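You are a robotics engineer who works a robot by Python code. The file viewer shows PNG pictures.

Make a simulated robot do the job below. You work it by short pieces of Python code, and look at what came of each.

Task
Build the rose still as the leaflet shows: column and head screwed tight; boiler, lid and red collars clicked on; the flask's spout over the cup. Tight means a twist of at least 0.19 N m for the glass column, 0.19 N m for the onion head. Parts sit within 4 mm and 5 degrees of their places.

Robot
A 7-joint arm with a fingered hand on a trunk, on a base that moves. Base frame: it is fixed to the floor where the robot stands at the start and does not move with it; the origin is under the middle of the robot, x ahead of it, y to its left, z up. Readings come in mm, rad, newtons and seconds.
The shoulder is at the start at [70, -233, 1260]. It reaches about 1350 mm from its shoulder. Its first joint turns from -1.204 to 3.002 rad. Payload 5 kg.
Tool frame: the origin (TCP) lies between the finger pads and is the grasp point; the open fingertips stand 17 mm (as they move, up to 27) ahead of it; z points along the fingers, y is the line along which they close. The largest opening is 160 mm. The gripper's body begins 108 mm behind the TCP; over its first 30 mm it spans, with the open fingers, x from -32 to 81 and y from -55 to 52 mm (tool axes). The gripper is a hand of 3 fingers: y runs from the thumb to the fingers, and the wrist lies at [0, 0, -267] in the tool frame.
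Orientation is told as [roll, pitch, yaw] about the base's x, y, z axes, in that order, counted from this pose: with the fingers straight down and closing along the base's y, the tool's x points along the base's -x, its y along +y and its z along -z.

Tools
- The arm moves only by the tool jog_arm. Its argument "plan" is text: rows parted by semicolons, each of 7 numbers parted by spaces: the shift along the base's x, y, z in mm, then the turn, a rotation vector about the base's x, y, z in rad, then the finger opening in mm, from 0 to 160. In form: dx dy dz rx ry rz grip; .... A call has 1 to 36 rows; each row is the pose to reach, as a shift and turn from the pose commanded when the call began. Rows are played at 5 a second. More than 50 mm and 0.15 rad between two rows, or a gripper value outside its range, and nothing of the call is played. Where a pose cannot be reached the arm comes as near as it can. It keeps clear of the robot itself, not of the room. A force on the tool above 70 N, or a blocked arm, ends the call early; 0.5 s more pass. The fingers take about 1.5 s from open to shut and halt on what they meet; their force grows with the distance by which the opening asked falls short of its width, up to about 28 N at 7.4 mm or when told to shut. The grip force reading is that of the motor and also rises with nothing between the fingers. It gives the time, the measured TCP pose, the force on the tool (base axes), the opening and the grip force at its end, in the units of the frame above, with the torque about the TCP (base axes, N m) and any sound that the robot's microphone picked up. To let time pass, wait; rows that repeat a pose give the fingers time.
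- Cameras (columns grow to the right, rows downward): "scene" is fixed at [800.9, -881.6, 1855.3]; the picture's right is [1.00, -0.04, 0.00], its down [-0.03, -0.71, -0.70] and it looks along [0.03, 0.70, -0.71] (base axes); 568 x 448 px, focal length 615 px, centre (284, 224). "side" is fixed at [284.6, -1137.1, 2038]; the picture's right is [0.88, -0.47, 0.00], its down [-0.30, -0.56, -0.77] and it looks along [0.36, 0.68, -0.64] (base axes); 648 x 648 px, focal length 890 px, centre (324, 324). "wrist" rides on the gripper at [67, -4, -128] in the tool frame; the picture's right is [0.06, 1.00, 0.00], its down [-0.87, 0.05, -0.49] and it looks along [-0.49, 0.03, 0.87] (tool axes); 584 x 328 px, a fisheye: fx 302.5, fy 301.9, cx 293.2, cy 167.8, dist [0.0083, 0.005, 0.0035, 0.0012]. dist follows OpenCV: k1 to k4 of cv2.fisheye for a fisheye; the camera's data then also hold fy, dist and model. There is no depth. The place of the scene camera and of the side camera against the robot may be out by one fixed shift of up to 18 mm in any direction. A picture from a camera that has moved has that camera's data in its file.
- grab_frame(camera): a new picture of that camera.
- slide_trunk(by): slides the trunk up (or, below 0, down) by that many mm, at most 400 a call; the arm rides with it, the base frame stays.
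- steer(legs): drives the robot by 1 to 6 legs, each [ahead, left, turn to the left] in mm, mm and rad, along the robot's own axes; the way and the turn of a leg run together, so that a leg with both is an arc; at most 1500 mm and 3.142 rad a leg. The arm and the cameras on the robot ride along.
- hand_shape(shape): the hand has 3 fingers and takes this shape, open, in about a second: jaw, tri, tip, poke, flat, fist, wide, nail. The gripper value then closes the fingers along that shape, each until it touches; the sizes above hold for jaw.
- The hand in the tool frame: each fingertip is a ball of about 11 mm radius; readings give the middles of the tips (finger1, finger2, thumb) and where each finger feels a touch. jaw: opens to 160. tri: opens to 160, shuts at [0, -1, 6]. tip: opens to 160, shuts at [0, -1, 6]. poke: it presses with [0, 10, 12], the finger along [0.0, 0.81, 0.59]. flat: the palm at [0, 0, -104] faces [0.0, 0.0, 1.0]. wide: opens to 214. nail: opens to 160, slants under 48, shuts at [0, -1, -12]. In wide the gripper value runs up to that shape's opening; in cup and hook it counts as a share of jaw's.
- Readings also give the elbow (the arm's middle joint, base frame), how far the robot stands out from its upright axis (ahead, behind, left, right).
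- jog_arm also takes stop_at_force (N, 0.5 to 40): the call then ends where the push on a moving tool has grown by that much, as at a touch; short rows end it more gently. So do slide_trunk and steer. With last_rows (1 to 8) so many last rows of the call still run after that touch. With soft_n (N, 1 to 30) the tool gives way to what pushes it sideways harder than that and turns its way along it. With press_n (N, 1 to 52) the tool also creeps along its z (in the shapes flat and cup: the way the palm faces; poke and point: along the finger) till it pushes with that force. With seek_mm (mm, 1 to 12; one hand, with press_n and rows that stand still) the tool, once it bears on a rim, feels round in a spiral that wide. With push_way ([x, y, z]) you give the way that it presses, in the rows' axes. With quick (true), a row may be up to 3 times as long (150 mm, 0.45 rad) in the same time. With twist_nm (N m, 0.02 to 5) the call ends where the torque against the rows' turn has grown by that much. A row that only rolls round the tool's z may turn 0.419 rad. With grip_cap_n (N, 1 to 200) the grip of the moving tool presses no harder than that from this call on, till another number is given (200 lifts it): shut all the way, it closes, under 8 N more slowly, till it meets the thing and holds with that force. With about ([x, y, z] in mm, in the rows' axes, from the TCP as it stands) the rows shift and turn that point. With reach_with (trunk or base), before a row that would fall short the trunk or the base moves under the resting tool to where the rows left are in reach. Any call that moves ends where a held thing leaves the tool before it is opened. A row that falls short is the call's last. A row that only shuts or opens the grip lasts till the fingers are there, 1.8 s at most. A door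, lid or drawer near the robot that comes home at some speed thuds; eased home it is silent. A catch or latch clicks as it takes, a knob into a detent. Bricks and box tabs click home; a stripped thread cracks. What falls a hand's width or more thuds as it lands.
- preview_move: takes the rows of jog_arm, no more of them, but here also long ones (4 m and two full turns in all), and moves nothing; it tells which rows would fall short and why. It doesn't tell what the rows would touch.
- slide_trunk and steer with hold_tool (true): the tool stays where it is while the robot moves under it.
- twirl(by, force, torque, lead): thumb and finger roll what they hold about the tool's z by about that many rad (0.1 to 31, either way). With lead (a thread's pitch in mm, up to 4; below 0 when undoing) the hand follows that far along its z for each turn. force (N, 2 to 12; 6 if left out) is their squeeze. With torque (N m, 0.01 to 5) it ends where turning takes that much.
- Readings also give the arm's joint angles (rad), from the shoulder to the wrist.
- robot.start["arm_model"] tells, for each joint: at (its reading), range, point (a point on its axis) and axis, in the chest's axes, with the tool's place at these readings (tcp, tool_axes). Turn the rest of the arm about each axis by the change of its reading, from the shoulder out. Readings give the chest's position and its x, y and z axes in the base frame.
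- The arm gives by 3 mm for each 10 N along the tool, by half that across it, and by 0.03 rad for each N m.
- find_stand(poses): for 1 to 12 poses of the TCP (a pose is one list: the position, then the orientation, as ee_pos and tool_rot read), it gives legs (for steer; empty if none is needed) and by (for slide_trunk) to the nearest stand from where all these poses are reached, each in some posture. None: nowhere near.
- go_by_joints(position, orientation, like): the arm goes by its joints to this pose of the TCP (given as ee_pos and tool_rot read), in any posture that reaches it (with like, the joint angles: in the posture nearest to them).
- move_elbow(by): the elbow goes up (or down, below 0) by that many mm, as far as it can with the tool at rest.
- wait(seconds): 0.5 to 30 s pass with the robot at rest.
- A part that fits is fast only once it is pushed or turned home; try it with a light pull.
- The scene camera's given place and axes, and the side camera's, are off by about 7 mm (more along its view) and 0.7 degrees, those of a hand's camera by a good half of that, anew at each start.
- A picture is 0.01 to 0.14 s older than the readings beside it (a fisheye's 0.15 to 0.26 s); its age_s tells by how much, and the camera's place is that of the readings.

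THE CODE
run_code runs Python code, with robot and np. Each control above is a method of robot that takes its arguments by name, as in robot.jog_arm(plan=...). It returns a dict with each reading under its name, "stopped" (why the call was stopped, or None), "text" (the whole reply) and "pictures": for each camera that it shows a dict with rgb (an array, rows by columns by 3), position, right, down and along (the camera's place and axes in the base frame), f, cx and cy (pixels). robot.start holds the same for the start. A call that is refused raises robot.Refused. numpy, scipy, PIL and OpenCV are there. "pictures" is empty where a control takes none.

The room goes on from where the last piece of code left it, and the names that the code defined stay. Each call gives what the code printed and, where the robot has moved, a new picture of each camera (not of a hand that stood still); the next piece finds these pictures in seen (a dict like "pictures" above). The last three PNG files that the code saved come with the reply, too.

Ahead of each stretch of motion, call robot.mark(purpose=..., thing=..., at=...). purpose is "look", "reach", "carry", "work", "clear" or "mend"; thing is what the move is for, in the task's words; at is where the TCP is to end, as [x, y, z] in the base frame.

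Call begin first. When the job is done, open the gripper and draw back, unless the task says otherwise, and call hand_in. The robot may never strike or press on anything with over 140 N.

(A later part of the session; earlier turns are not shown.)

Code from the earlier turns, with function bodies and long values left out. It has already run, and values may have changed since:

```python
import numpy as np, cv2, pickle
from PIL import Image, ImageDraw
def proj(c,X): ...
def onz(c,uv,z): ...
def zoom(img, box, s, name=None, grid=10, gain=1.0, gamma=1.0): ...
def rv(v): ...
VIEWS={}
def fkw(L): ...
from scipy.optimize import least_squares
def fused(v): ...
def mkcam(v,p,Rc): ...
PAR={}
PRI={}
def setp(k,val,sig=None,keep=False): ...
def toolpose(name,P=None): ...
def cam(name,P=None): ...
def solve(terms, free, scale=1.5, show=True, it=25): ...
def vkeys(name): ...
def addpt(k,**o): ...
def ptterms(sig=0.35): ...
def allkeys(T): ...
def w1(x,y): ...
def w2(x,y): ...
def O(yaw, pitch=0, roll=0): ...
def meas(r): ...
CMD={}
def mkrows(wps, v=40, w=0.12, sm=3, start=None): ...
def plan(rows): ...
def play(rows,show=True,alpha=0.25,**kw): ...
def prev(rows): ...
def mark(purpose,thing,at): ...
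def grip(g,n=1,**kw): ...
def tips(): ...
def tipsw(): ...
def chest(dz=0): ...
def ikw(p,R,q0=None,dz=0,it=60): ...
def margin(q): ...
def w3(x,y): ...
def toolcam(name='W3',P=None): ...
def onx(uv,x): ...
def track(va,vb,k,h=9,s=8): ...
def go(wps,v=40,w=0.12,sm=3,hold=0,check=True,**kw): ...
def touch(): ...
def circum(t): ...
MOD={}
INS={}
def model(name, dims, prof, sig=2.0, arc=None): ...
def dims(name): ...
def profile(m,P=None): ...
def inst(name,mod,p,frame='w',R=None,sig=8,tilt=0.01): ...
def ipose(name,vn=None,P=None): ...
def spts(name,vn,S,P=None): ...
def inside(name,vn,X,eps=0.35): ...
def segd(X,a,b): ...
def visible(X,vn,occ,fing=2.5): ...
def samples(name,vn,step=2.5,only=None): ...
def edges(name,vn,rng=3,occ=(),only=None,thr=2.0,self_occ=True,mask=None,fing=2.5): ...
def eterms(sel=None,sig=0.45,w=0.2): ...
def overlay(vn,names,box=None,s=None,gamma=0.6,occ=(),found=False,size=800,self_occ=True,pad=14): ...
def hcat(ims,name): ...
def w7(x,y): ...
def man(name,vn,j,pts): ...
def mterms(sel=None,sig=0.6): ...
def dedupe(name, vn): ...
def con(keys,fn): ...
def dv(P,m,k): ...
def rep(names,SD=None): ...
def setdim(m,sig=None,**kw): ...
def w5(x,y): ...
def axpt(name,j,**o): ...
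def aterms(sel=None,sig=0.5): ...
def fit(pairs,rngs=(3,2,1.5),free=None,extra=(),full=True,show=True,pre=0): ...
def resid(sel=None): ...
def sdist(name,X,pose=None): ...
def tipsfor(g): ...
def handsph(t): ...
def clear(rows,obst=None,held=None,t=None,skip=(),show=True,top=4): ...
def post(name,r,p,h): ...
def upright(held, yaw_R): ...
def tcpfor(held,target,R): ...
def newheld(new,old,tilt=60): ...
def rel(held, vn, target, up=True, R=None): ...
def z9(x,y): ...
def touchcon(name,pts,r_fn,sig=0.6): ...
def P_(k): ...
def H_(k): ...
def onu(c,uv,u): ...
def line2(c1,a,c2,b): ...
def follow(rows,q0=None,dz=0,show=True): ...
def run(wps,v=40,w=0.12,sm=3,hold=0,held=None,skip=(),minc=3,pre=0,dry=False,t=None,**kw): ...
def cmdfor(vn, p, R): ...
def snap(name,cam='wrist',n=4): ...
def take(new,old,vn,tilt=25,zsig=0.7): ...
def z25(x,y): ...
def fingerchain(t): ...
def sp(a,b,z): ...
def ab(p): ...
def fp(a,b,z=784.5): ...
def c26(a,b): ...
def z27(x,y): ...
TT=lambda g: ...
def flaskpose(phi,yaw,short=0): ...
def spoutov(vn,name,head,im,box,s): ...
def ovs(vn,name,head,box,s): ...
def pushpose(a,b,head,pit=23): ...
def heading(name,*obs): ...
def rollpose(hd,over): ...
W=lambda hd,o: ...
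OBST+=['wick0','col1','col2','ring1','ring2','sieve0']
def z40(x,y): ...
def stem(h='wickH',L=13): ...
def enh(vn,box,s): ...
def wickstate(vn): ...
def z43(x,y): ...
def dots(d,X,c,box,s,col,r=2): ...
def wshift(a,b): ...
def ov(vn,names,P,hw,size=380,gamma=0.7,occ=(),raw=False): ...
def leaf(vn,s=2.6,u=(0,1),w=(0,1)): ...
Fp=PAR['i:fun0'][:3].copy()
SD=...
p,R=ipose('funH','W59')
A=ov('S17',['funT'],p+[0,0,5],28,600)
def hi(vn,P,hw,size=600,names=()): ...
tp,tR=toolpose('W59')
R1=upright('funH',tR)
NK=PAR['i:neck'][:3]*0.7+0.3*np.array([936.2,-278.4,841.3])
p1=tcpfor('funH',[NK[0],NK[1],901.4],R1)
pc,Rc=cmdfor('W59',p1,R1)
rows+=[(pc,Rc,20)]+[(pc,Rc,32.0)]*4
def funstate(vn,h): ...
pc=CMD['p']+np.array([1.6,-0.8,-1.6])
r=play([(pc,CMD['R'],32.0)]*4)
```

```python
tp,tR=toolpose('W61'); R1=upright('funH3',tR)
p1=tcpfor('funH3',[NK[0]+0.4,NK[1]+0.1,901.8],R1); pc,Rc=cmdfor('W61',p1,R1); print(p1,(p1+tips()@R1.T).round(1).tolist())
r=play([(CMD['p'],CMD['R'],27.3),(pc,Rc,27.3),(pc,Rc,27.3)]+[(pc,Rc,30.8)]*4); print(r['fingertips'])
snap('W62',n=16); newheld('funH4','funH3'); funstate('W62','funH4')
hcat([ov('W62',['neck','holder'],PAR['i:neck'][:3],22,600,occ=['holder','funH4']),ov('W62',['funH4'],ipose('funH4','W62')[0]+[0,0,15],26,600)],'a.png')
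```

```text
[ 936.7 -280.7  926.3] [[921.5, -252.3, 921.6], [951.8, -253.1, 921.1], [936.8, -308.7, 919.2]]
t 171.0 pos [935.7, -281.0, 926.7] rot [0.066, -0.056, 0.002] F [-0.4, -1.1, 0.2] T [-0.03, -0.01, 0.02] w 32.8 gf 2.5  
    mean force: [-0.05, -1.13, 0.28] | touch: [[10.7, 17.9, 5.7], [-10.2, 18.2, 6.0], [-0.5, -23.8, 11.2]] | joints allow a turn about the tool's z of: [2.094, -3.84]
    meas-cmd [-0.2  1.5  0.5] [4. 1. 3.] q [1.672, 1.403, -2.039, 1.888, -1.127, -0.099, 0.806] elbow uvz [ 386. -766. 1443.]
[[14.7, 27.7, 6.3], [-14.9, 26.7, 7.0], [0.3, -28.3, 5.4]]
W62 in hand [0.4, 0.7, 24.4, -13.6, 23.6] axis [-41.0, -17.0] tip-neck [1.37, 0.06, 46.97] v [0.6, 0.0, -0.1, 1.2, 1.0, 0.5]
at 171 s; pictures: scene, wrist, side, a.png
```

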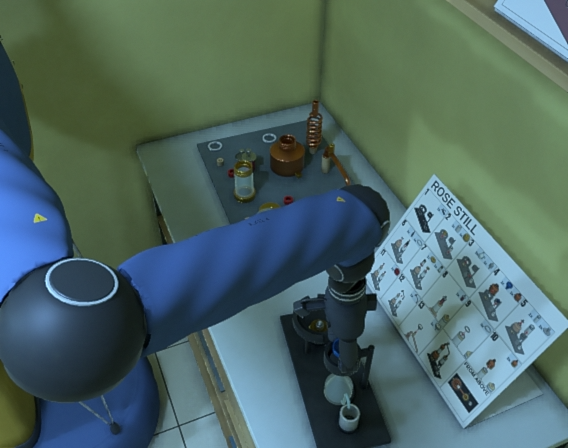

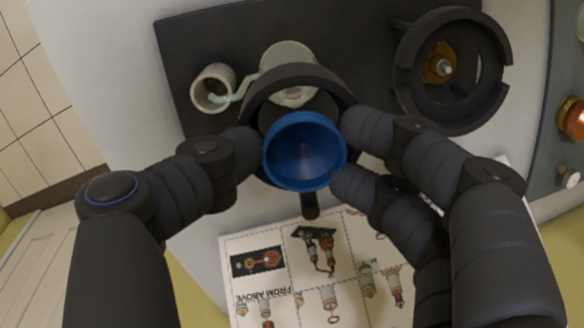

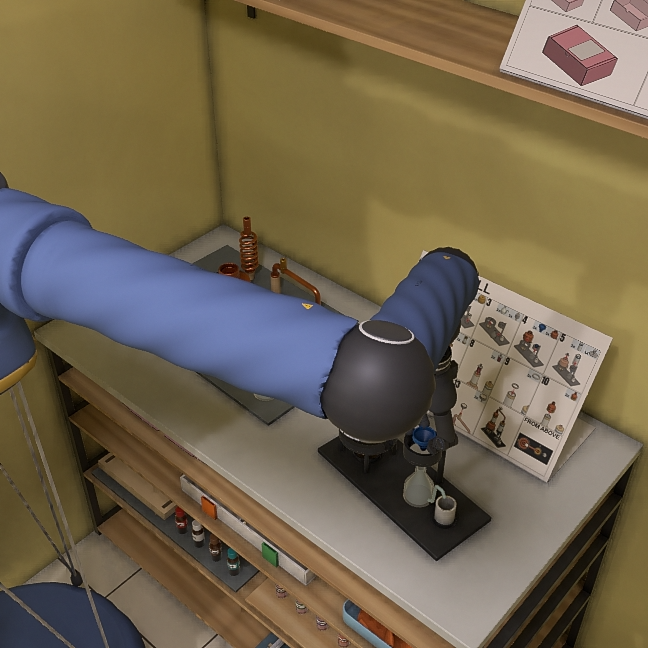

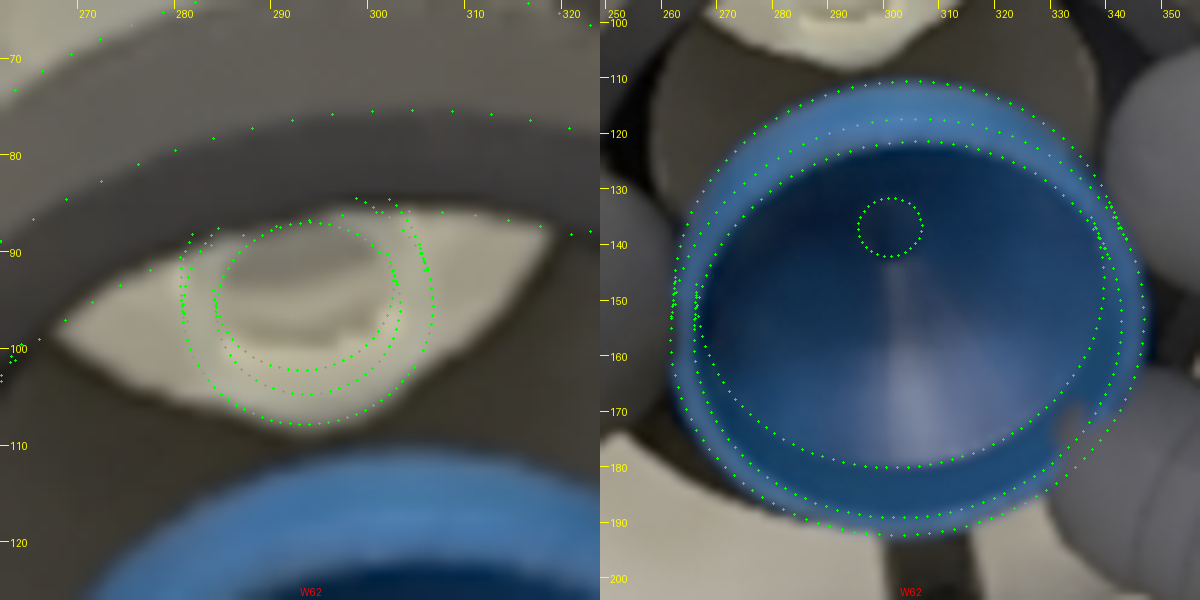

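```python
tp,tR=toolpose('W62'); p,R=ipose('funH4','W62'); ax=R[:,2]; wa=np.array([-0.018,-0.002,1]); wa/=np.linalg.norm(wa); dR=rv(np.cross(ax,wa)); R1=dR@tR
tip_t=tR.T@(p-ax*14-tp); p1=np.array([NK[0]+0.6,NK[1]+0.15,(p-ax*14)[2]+0.9])-R1@tip_t
pc,Rc=cmdfor('W62',p1,R1); print(p1,(p1+tips()@R1.T).round(1).tolist())
r=play([(pc,Rc,30.8)]*5); print(r['fingertips'])
snap('W63',n=16); newheld('funH5','funH4'); funstate('W63','funH5')
```

```text
[ 936.5 -280.1  927.5] [[921.8, -252.2, 922.2], [951.5, -253.0, 922.4], [936.5, -308.1, 920.6]]
t 172.1 pos [935.1, -281.9, 927.3] rot [0.046, -0.031, 0.005] F [0.1, 0.6, 0.7] T [-0.02, 0.0, -0.02] w 33.0 gf 3.0  
    mean force: [0.13, -0.32, 0.02] | touch: [[10.9, 19.0, 5.8], [-10.4, 18.5, 5.9], [2.3, -18.4, 5.2]] | joints allow a turn about the tool's z of: [2.094, -3.84]
    meas-cmd [-0.9 -0.1  0.1] [-0.  3.  5.] q [1.674, 1.382, -2.039, 1.874, -1.159, -0.086, 0.819] elbow uvz [ 397. -758. 1444.]
[[14.7, 27.7, 6.3], [-14.9, 26.7, 7.0], [0.5, -28.1, 3.2]]
W63 in hand [0.6, 0.6, 24.1, -22.6, 34.2] axis [-9.0, 14.0] tip-neck [-0.1, -0.38, 48.18] v [0.7, 1.2, 0.2, 2.6, 0.9, -0.4]
at 172 s; pictures: scene, wrist, side
```

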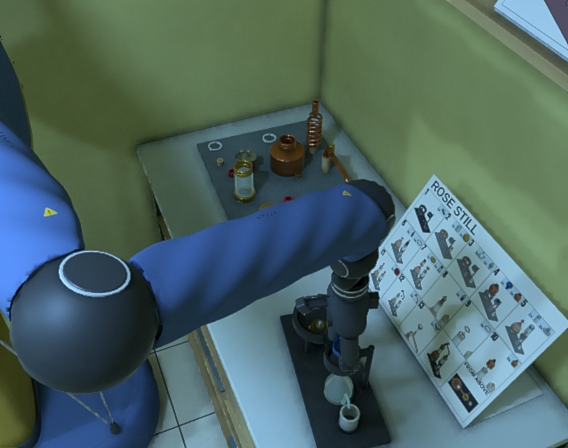

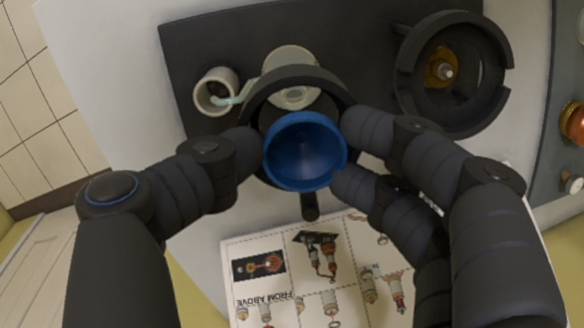

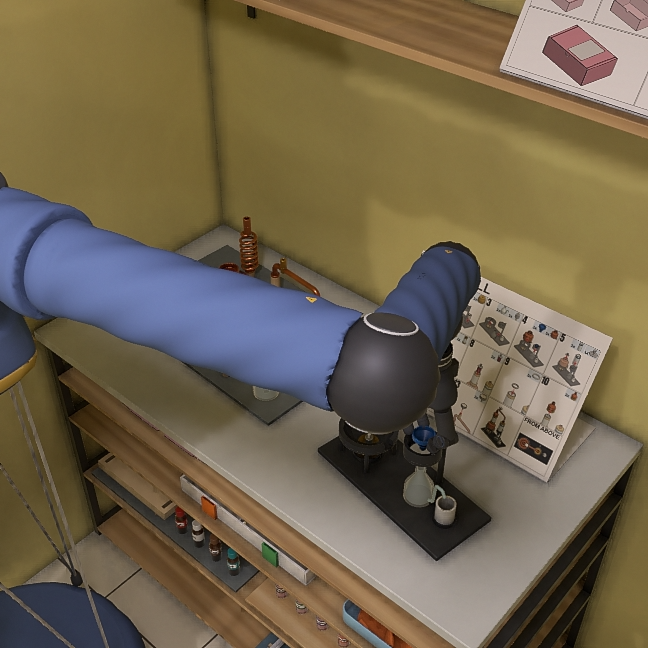

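```python
pc=CMD['p']+np.array([0.7,0.4,0]); r=play([(pc,CMD['R'],30.8)]*3)
snap('W64',n=16); newheld('funH6','funH5'); tip,R=funstate('W64','funH6'); e=(tip-NK)[:2]-[0.6,0.0]
if np.linalg.norm(e)<0.8 and np.abs(R[:2,2]).max()<0.035 and abs(r['contact_force'][2])<1.5:
    r=play([(CMD['p'],CMD['R'],62)]*4); print(r['text'][-300:])
    snap('W65',n=12); snap('S18','side',12)
    hcat([ov('W65',[],NK,45,600),ov('S18',[],NK,60,600)],'a.png')
```

```text
t 172.8 pos [935.6, -281.5, 927.4] rot [0.046, -0.031, 0.005] F [-0.5, 0.5, -0.9] T [-0.02, 0.0, -0.02] w 33.0 gf 2.8  
    mean force: [-0.27, -0.22, -0.19] | touch: [[11.0, 18.8, 6.0], [-10.2, 17.7, 6.0], [1.8, -17.9, 4.8]] | joints allow a turn about the tool's z of: [2.094, -3.84]
    meas-cmd [-1.1 -0.1  0.2] [-0.  3.  5.] q [1.674, 1.381, -2.037, 1.874, -1.159, -0.086, 0.819] elbow uvz [ 397. -758. 1444.]
W64 in hand [0.7, 0.6, 24.1, -21.5, 35.5] axis [-8.0, 14.0] tip-neck [0.43, 0.18, 48.44] v [0.8, 1.4, 0.2, 2.2, 0.5, -0.2]
t 174.8 pos [935.6, -281.5, 927.5] rot [0.046, -0.031, 0.005] F [-0.4, -0.9, -0.6] T [0.03, -0.01, -0.01] w 61.3 gf 0.0  
    mean force: [-0.03, 0.16, -0.02] | joints allow a turn about the tool's z of: [2.094, -3.84]
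    meas-cmd [-1.1 -0.1  0.3] [-0.  3.  5.] q [1.674, 1.382, -2.037, 1.874, -1.159, -0.086, 0.819] elbow uvz [ 397. -758. 1444.]
 a turn about the tool's z of: [2.094, -3.84]
trunk travel left (down, up): [-836.0, 104.0]
robot x, y, heading: [169.4, 85.7, 0.35]
stands out: [644.0, 280.0, 280.0, 873.0]
chest position: [177.9, 77.6, 1446.9]
chest axes: [[0.9378, 0.347, -0.0029], [-0.347, 0.9378, 0.0062], [0.0048, -0.0048, 1.0]]
at 175 s; pictures: scene, wrist, side, a.png
```

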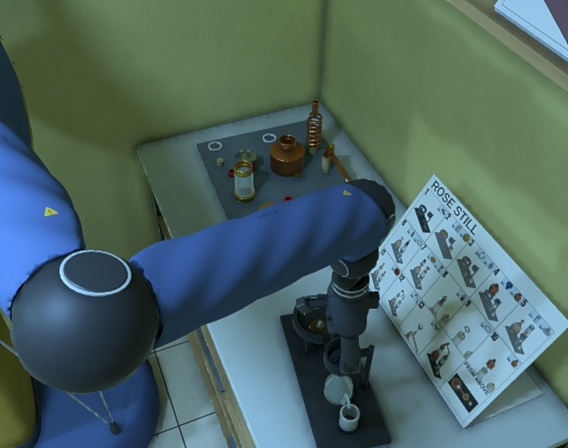

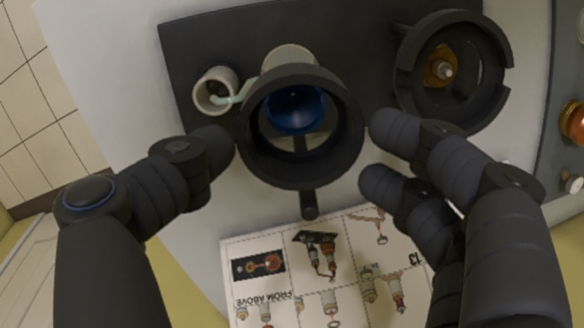

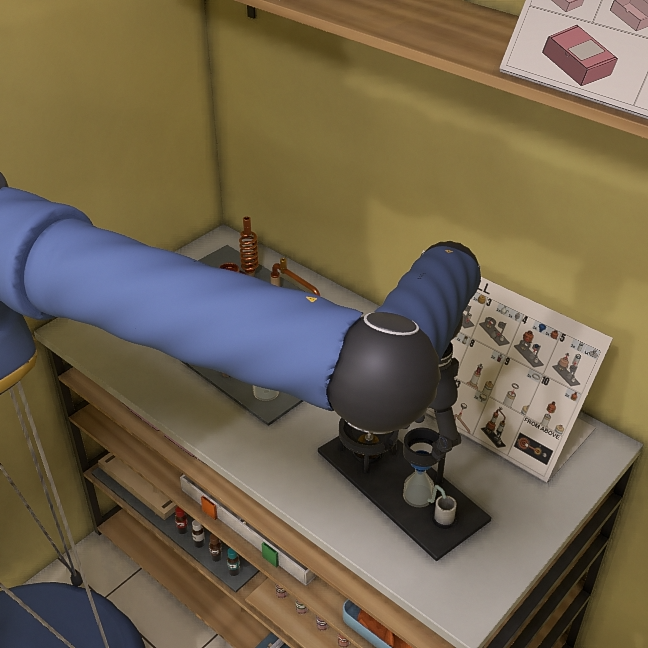

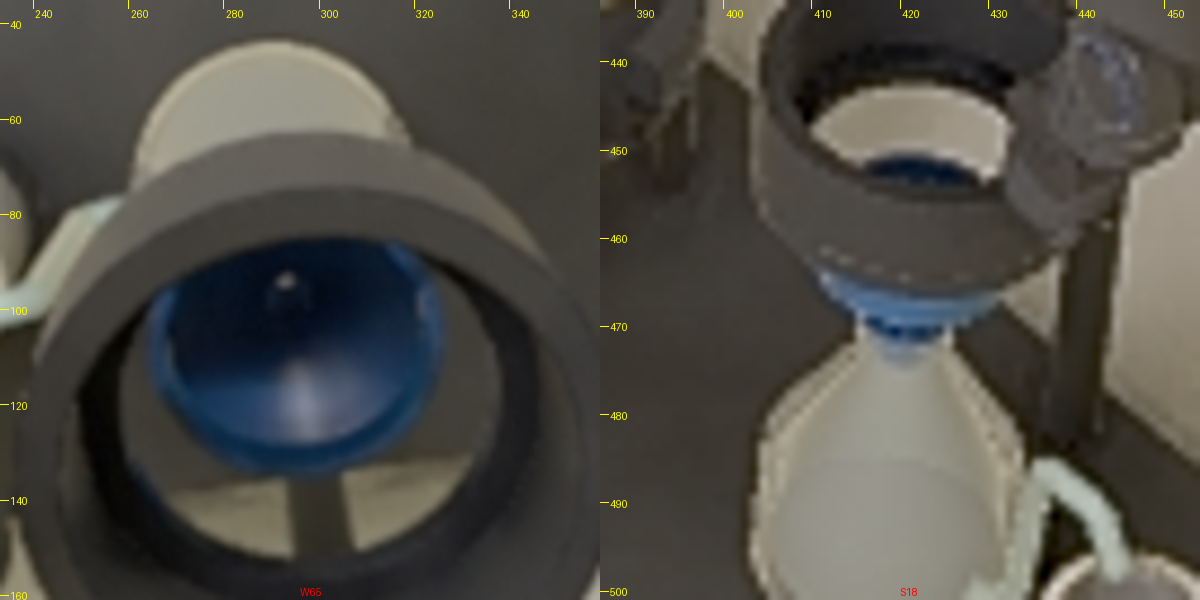

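```python
inst('funnel','funnel',NK,sig=3,tilt=60); OBST.append('funnel')
SD=fit([('tripod','W65',dict(thr=1.2,only=[2,3,5],occ=['holder'])),('holder','W65',dict(thr=1.2)),('cup','W65',dict(occ=['holder'])),('funnel','W65',dict(thr=0.8,only=[6,7,8,9,10],occ=['holder'])),('funnel','S18',dict(thr=2,only=[2,3,6,7,8],occ=['holder'])),('holder','S18',dict(thr=1.5,mask=lambda u:u[:,0]<430))],rngs=(3,2,1.5),full=False,free=['v:W65','i:funnel']); rep(['funnel','boiler0','tripod'],SD); print(PAR['i:funnel'][:3]-NK)
print(profile('boiler' if 'boiler' in MOD else INS['boiler0']['mod']).round(1).tolist(), profile(INS['tripod']['mod']).round(1).tolist())
B0=PAR['i:boiler0'][:3]
def best(P,n=8,maxd=700):
    L=[]
    for vn,v in VIEWS.items():
        if v['cam']!='wrist': continue
        c=cam(vn); d=P-c['position']
        if d@c['along']<=0: continue
        u=proj(c,P)[0]
        if 10<u[0]<574 and 10<u[1]<318 and np.linalg.norm(d)<maxd: L.append((round(np.linalg.norm(d)),vn,u.round().tolist(),round(np.degrees(np.arcsin(-d[2]/np.linalg.norm(d))))))
    return sorted(L)[:n]
print(best(B0+[0,0,20],14))
hcat([ov(v,[],B0+[0,0,30],80,470,raw=True) for v in ('S0','C0','W29','W30')],'a.png')
hcat([ov(v,[],sp(0,0,825),70,620,raw=True,gamma=0.5) for v in ('W65','W59','S18')],'b.png')
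```

```text
rms 1.11 n 731 it 3
funnel [ 937.7 -277.3  839.   -27.9   19. ] [ 0.5  0.3  0.7 17.5 15. ] {'L': 14.0, 'rs': 4.6, 'rf': 9.8, 'hf': 3.4, 'rc': 8.0, 'h1': 15.0, 'r': 19.7, 'H': 23.5, 'ri': 17.8, 'rt': 3.0, 'zt': 1.3, 'h2': 15.4}
boiler0 [868.4 422.9 763.3   0.   -0. ]  {'r': 47.5, 'h1': 54.5, 'rn': 23.3, 'h2': 67.0, 'h': 90.6, 'ri': 20.6}
tripod [ 909.8 -141.1  833.4   -0.     0. ]  {'r': 56.7, 'ri': 48.4, 'rl': 32.0, 'h': 17.9, 'd': 12.8}
[ 1.1  0.9 -2.3]
[[0.0, 0.0], [47.5, 0.0], [47.5, 54.5], [23.3, 67.0], [23.3, 90.6], [20.6, 90.6], [20.6, 67.0], [0.0, 67.0]] [[32.0, -17.9], [56.7, -17.9], [56.7, 0.0], [48.4, 0.0], [48.4, -12.8], [32.0, -12.8], [32.0, -17.9]]
[(221, 'W15', [55.0, 182.0], 36), (221, 'W16', [55.0, 181.0], 37), (221, 'W19', [28.0, 200.0], 32), (221, 'W20', [29.0, 200.0], 32), (223, 'W30', [480.0, 47.0], 40), (230, 'W32', [478.0, 113.0], 49), (235, 'W21', [48.0, 179.0], 37), (244, 'W5', [72.0, 196.0], 23), (245, 'W6', [73.0, 195.0], 24), (246, 'W31', [464.0, 102.0], 53), (250, 'W18', [67.0, 166.0], 41), (252, 'W33', [461.0, 101.0], 53), (256, 'W14', [92.0, 143.0], 46), (275, 'W17', [129.0, 141.0], 51)]
at 175 s; pictures: a.png, b.png
```

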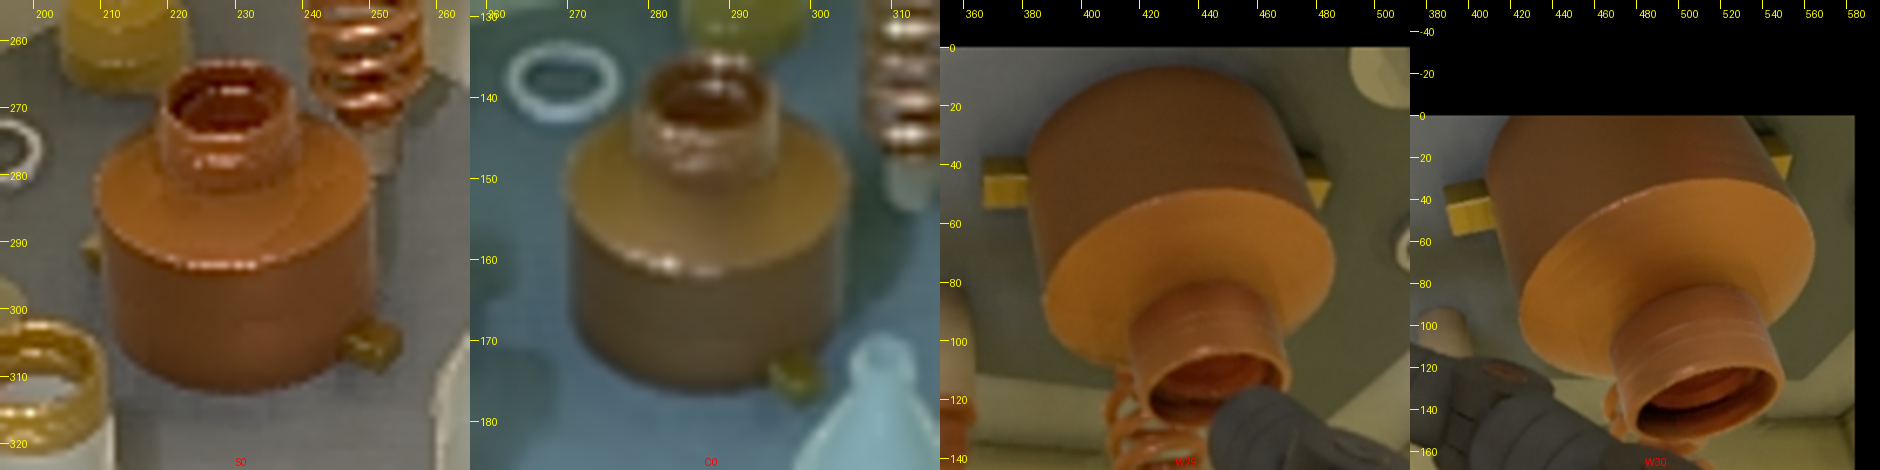

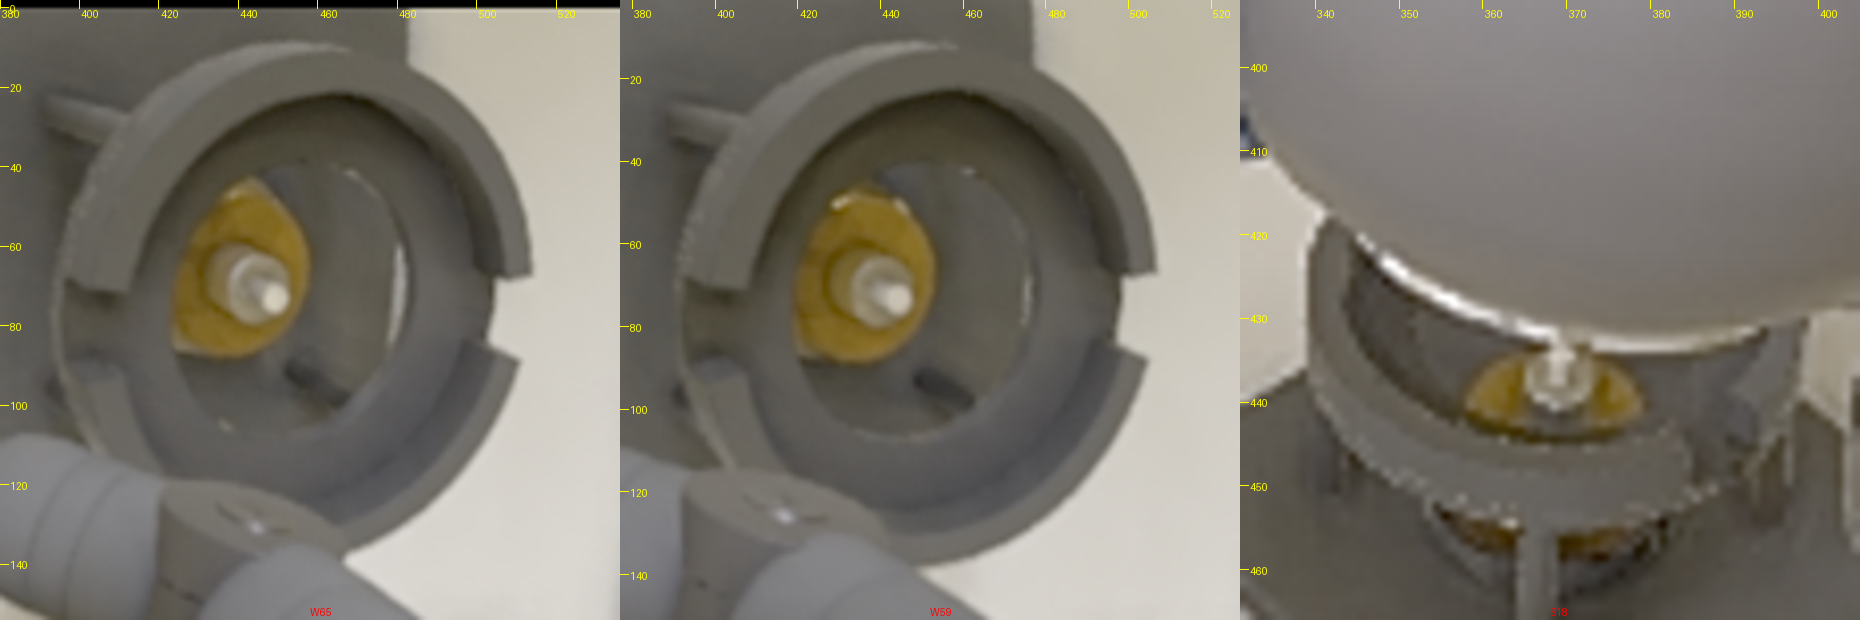

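```python
def zz(vn,x,y,h,size=460,gamma=0.7,gain=1.3): v=VIEWS[vn]; im=zoom(v.get('f32',v['rgb']),(x-h,y-h,x+h,y+h),size/2/h,None,grid=5 if h<=25 else 10,gamma=gamma,gain=gain); ImageDraw.Draw(im).text((size//2,size-14),vn,fill=(255,0,0)); return im
hcat([zz('W29',374,46,16),zz('W29',479,42,16),zz('W30',401,45,16),zz('W30',548,19,16)],'a.png')
for s in (1,-1): print(best(B0+s*55*np.array([np.cos(np.radians(112)),np.sin(np.radians(112)),0])+[0,0,10],6))
hcat([ov(v,[],B0+[0,0,30],85,620,raw=True) for v in ('W15','W31','W17')],'b.png')
```

```text
[(184, 'W19', [68.0, 144.0], 44), (185, 'W20', [69.0, 143.0], 44), (188, 'W15', [99.0, 125.0], 49), (188, 'W16', [99.0, 125.0], 49), (202, 'W21', [90.0, 125.0], 49), (217, 'W5', [137.0, 190.0], 30)]
[(211, 'W32', [405.0, 106.0], 61), (214, 'W30', [400.0, 38.0], 46), (230, 'W31', [395.0, 96.0], 64), (236, 'W33', [393.0, 95.0], 64), (272, 'W15', [40.0, 209.0], 31), (272, 'W16', [40.0, 209.0], 31)]
at 175 s; pictures: a.png, b.png
```

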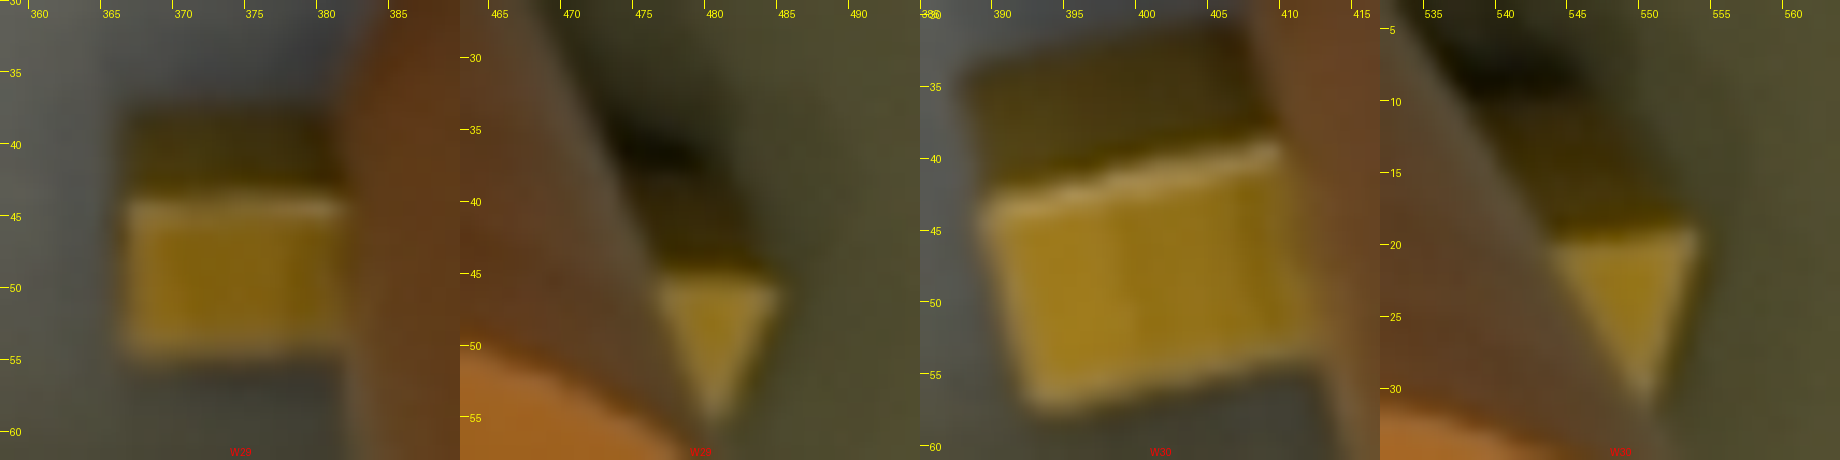

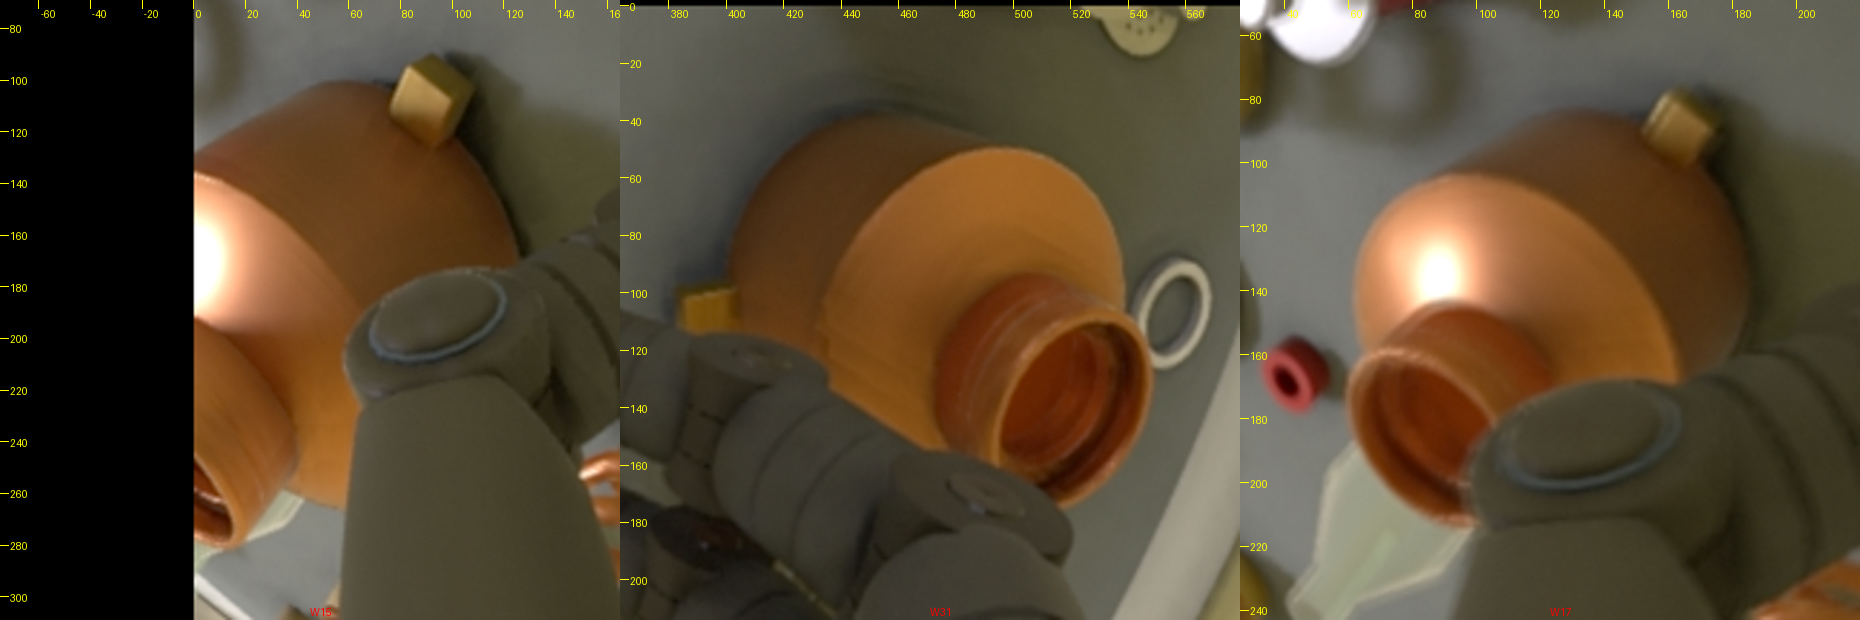

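```python
obs=[('W29',-1,1,1,(366.5,43.5)),('W29',-1,-1,1,(366.5,55.4)),('W29',-1,1,0,(366.5,37.3)),('W29',1,1,1,(485.5,45.8)),('W30',-1,1,1,(389.0,42.9)),('W30',-1,-1,1,(392.5,57.9)),('W30',-1,1,0,(387.6,34)),('W30',1,1,1,(554.3,18.9))]
def lugpt(x,s,t,top,c=None):
    psi,Ro,w,z1,z0=x[:5]; a=np.array([np.cos(psi),np.sin(psi),0]); b=np.array([-np.sin(psi),np.cos(psi),0]); return (B0 if c is None else c)+s*Ro*a+t*w/2*b+[0,0,z1 if top else z0]
f=lambda x:np.concatenate([proj(cam(v),lugpt(x,s,t,top,B0+[x[5],x[6],0]))[0]-uv for v,s,t,top,uv in obs]+[x[5:]/0.7])
S=least_squares(f,[np.radians(112),61,14,12,2,0,0]); LUG=S.x; print(np.degrees(LUG[0]),LUG[1:],f(LUG).round(1))
hcat([zz('W65',402,80,18,gamma=0.5),zz('W65',504,78,18,gamma=0.5),zz('W59',398,80,18,gamma=0.5),zz('W59',500,78,18,gamma=0.5)],'a.png')
for v,pts in (('W65',[(410.6,70.8),(409.7,89.3),(513.3,66.8),(510.5,88.3),(505,67.4),(503.5,85.5)]),):
    print(ab(onz(cam(v),np.array(pts),833.4)).round(1))
```

```text
122.68395865930545 [62.2 16.3  9.7  0.7  0.1 -0. ] [ 0.5  0.3  0.1 -0.2 -0.5  0.3 -0.2 -0.1  0.  -0.4  0.4  0.  -0.6 -0.   0.2  0.1  0.1 -0. ]
[[-49.1  -9.4 833.4]
 [-49.5   5.6 833.4]
 [ 54.7 -10.5 833.4]
 [ 54.8   9.6 833.4]
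 [ 44.6 -10.  833.4]
 [ 45.6   6.7 833.4]]
at 175 s; pictures: a.png
```

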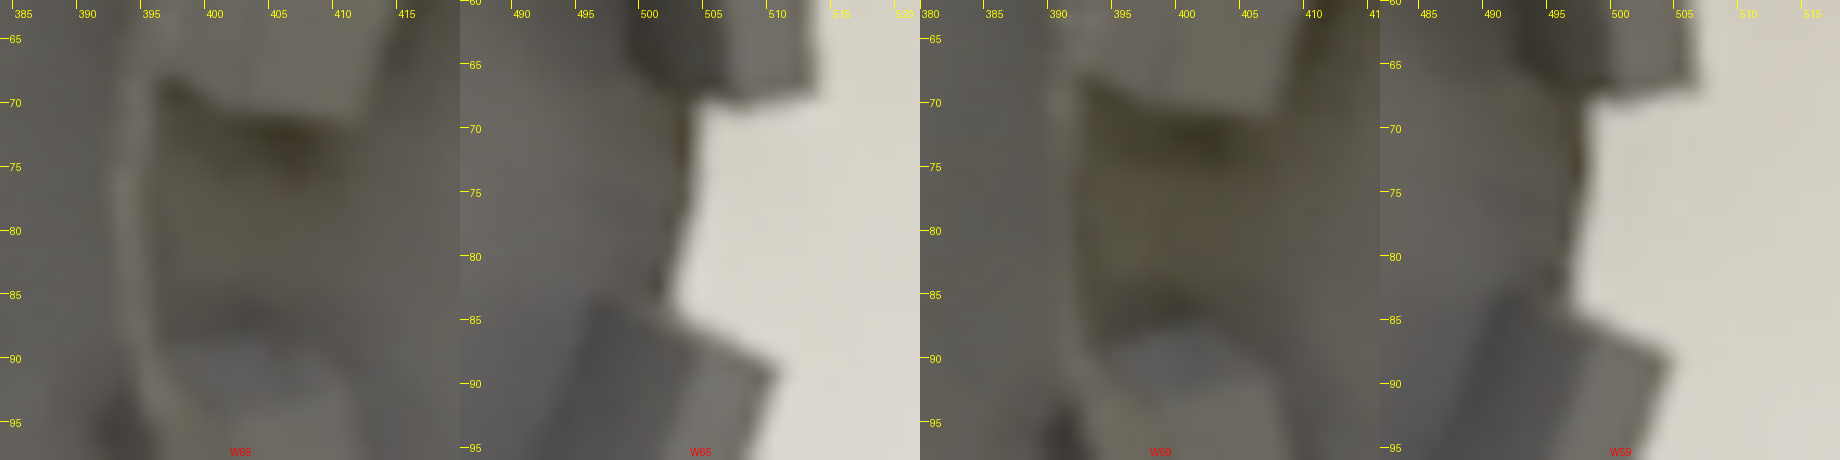

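```python
def vis_sim(p,R,X,occ,g):
    VIEWS['sim']=dict(VIEWS['W65']); VIEWS['sim'].update(fus=(p,R),tips=tipsfor(g),name='sim'); PAR.pop('v:sim',None); c=cam('sim'); u=proj(c,X); v=visible(X,'sim',occ,1)&(u[:,0]>3)&(u[:,0]<581)&(u[:,1]>3)&(u[:,1]<325); del VIEWS['sim']; return v,u
for yaw in (-10,5,20,35,50,65,80,100,122):
    R=O(yaw)@rv([-0.027,0,0]); p=B0+[0,0,82+5.6]-R@[0,1.9,0]
    X=np.array([lugpt(LUG,s,t,1) for s in (1,-1) for t in (1,-1)]); v,u=vis_sim(p,R,X,['boiler0'],40)
    b=clear([(p,R,66)],skip=('boiler0',),show=False)
    print(yaw,v.astype(int),u.round().tolist(),b[:2])
```

```text
-10 [1 1 0 0] [[364.0, 41.0], [377.0, 61.0], [226.0, 149.0], [240.0, 164.0]] [('o_coil', (15.9, 'f2b', 0)), ('floor', (70.7, 'thc', 0))]
5 [1 1 1 0] [[377.0, 61.0], [385.0, 82.0], [215.0, 131.0], [225.0, 149.0]] [('o_coil', (31.6, 'f2b', 0)), ('floor', (70.7, 'thc', 0))]
20 [1 1 1 1] [[385.0, 82.0], [386.0, 104.0], [209.0, 110.0], [214.0, 131.0]] [('o_coil', (45.7, 'f2c', 0)), ('o_pipe0', (63.1, 'thb', 0))]
35 [1 0 1 1] [[386.0, 104.0], [381.0, 125.0], [209.0, 87.0], [209.0, 110.0]] [('o_pipe0', (48.6, 'thb', 0)), ('o_pipe1', (49.3, 'thb', 0))]
50 [0 0 1 1] [[381.0, 125.0], [371.0, 144.0], [215.0, 65.0], [209.0, 87.0]] [('o_pipe0', (35.7, 'thb', 0)), ('o_pipe1', (37.5, 'thb', 0))]
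65 [0 0 1 1] [[371.0, 144.0], [357.0, 159.0], [228.0, 45.0], [215.0, 65.0]] [('o_pipe0', (26.7, 'thb', 0)), ('o_pipe1', (31.7, 'thb', 0))]
80 [0 0 1 1] [[357.0, 159.0], [340.0, 171.0], [247.0, 28.0], [228.0, 45.0]] [('o_pipe0', (24.5, 'thb', 0)), ('o_pipe1', (33.9, 'thb', 0))]
100 [0 0 1 1] [[333.0, 174.0], [313.0, 180.0], [278.0, 15.0], [254.0, 24.0]] [('o_coil', (16.8, 'thb', 0)), ('o_pipe0', (33.1, 'thb', 0))]
122 [0 0 1 1] [[304.0, 182.0], [283.0, 181.0], [316.0, 15.0], [291.0, 13.0]] [('o_coil', (0.7, 'thb', 0)), ('o_basket', (38.1, 'f2b', 0))]
at 175 s; pictures: none, as the robot has not moved
```

```python
Rb=O(21)@rv([-0.027,0,0]); pg=B0+[0,0,81+5.6]-Rb@[0,1.9,0]
p0=CMD['p'].copy(); mark('reach','copper boiler',pg)
wps=[(p0+[-3,8,22],None,64,22),(np.array([900,-100,950.]),O(8),66),(np.array([872,350,935.]),Rb,68),(pg+[0,-3,55],Rb,68),(pg+[0,0,30],Rb,68,18)]
r=run(wps,hold=4,minc=2,grip_cap_n=200)
snap('W66',n=12); snap('S19','side',12)
SD=fit([('boiler0','W66',dict(thr=1.5))],rngs=(3,2,1.5),full=False,free=['v:W66']); print(PAR['v:W66'])
hcat([ov('W66',['boiler0'],B0+[0,0,45],80,900)],'a.png')
```

```text
clear: [('holder', (6.1, 'thc', 0)), ('boiler0', (19.6, 'thc', 22)), ('post', (30.1, 'f2c', 0)), ('o_coil', (46.6, 'f2c', 22))]
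joint margin (0.23, 5, 2) err 0.0 q [ 1.5  0.2 -2.   1.4 -1.1  0.   1.3] shelf (60, 18)
t 180.3 pos [867.7, 424.3, 880.7] rot [0.031, 0.003, 0.367] F [0.7, -0.1, -0.2] T [0.01, 0.04, -0.01] w 68.0 gf 0.0  
    mean force: [-0.41, 0.1, 0.05] | joints allow a turn about the tool's z of: [1.745, -4.538]
    meas-cmd [-1.4  3.1  0.8] [3. 4. 0.] q [1.506, 0.188, -1.929, 1.473, -1.168, -0.023, 1.274] elbow uvz [ 815. -289. 1404.]
rms 1.18 n 285 it 2
[ 0.1 -0.2 -0.6 -0.2 -0.  -0. ]
at 180 s; pictures: scene, wrist, side, a.png
```

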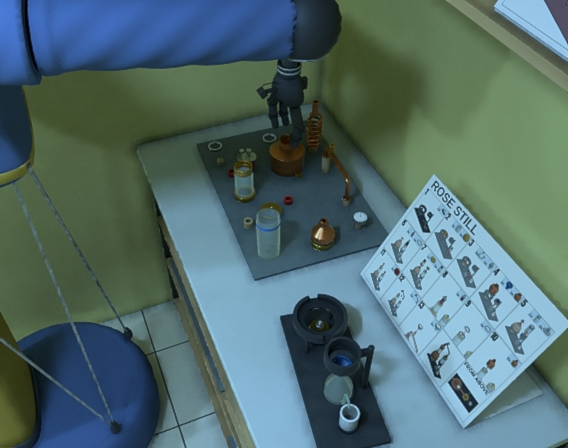

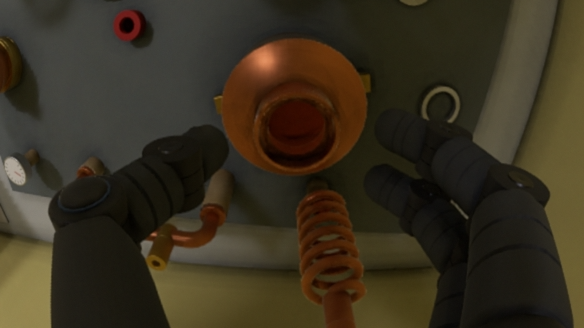

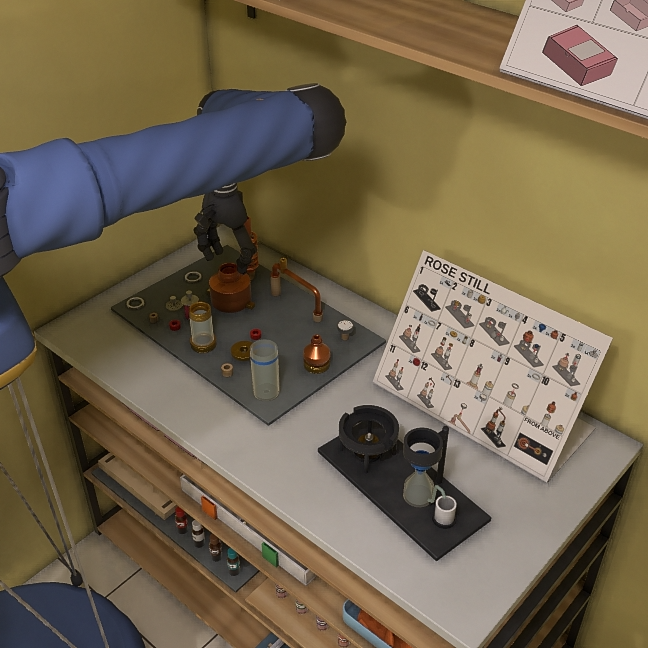

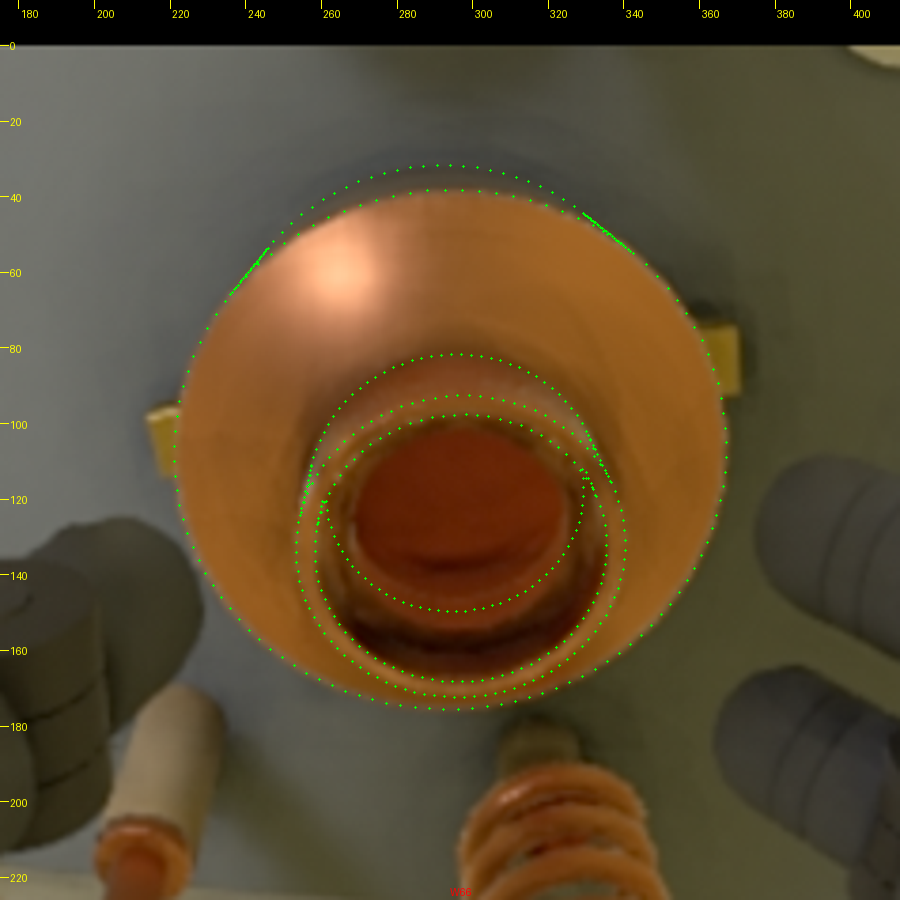

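```python
pc,Rc=cmdfor('W66',pg,Rb); mark('reach','copper boiler',pg)
r=run([(pc+[0,0,8],Rc,58,18),(pc,Rc,52,10)],hold=1,skip=('boiler0',))
r=grip(0,1,grip_cap_n=24); r=grip(0,2) if r['gripper_force']<15 else r; print(r['fingertips'])
snap('W67',n=12)
take('boilH','boiler0','W67')
SD=fit([('boilH','W67',dict(thr=1.5,only=[2,3,4,5],fing=1))],rngs=(3,2,1.5),full=False,free=['i:boilH']); rep(['boilH'],SD)
hcat([ov('W67',['boilH'],B0+[0,0,45],80,900)],'a.png')
```

```text
clear: [('o_coil', (45.7, 'f2c', 4)), ('o_pipe0', (62.5, 'thb', 4)), ('o_pipe1', (63.5, 'tha', 5)), ('o_basket', (66.1, 'f1c', 4))]
joint margin (0.32, 5, 1) err 0.0 q [ 1.5  0.2 -1.9  1.4 -1.1 -0.   1.2] shelf (78, 0)
t 181.7 pos [868.8, 419.6, 850.3] rot [0.031, 0.003, 0.367] F [2.1, 0.4, 0.5] T [0.0, 0.0, -0.02] w 51.6 gf 0.0  
    joints allow a turn about the tool's z of: [1.92, -4.538]
    meas-cmd [-1.   0.8  0.6] [6. 8. 2.] q [1.471, 0.185, -1.941, 1.442, -1.145, -0.044, 1.25] elbow uvz [ 812. -284. 1379.]
t 183.0 pos [868.8, 419.7, 850.0] rot [0.031, 0.003, 0.367] F [-0.8, 1.0, 0.3] T [0.02, 0.03, -0.04] w 37.2 gf 24.3  
    mean force: [-0.08, 0.19, 0.27] | touch: [[11.7, 22.1, 5.8], [-11.8, 22.6, 6.5], [0.2, -19.4, 4.3]] | joints allow a turn about the tool's z of: [1.92, -4.538]
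    meas-cmd [-1.   0.9  0.3] [6. 8. 2.] q [1.471, 0.185, -1.941, 1.442, -1.143, -0.044, 1.251] elbow uvz [ 812. -284. 1379.]
[[15.3, 29.2, 6.1], [-15.4, 29.5, 6.8], [-0.1, -29.3, 4.6]]
rms 1.4 n 219 it 3
boilH [ 0.6 -0.  86.5 -8.  12.7] [0.3 0.3 0.2 3.8 3.2] {'r': 47.5, 'h1': 54.5, 'rn': 23.3, 'h2': 67.0, 'h': 90.6, 'ri': 20.6}
at 183 s; pictures: scene, wrist, side, a.png
```

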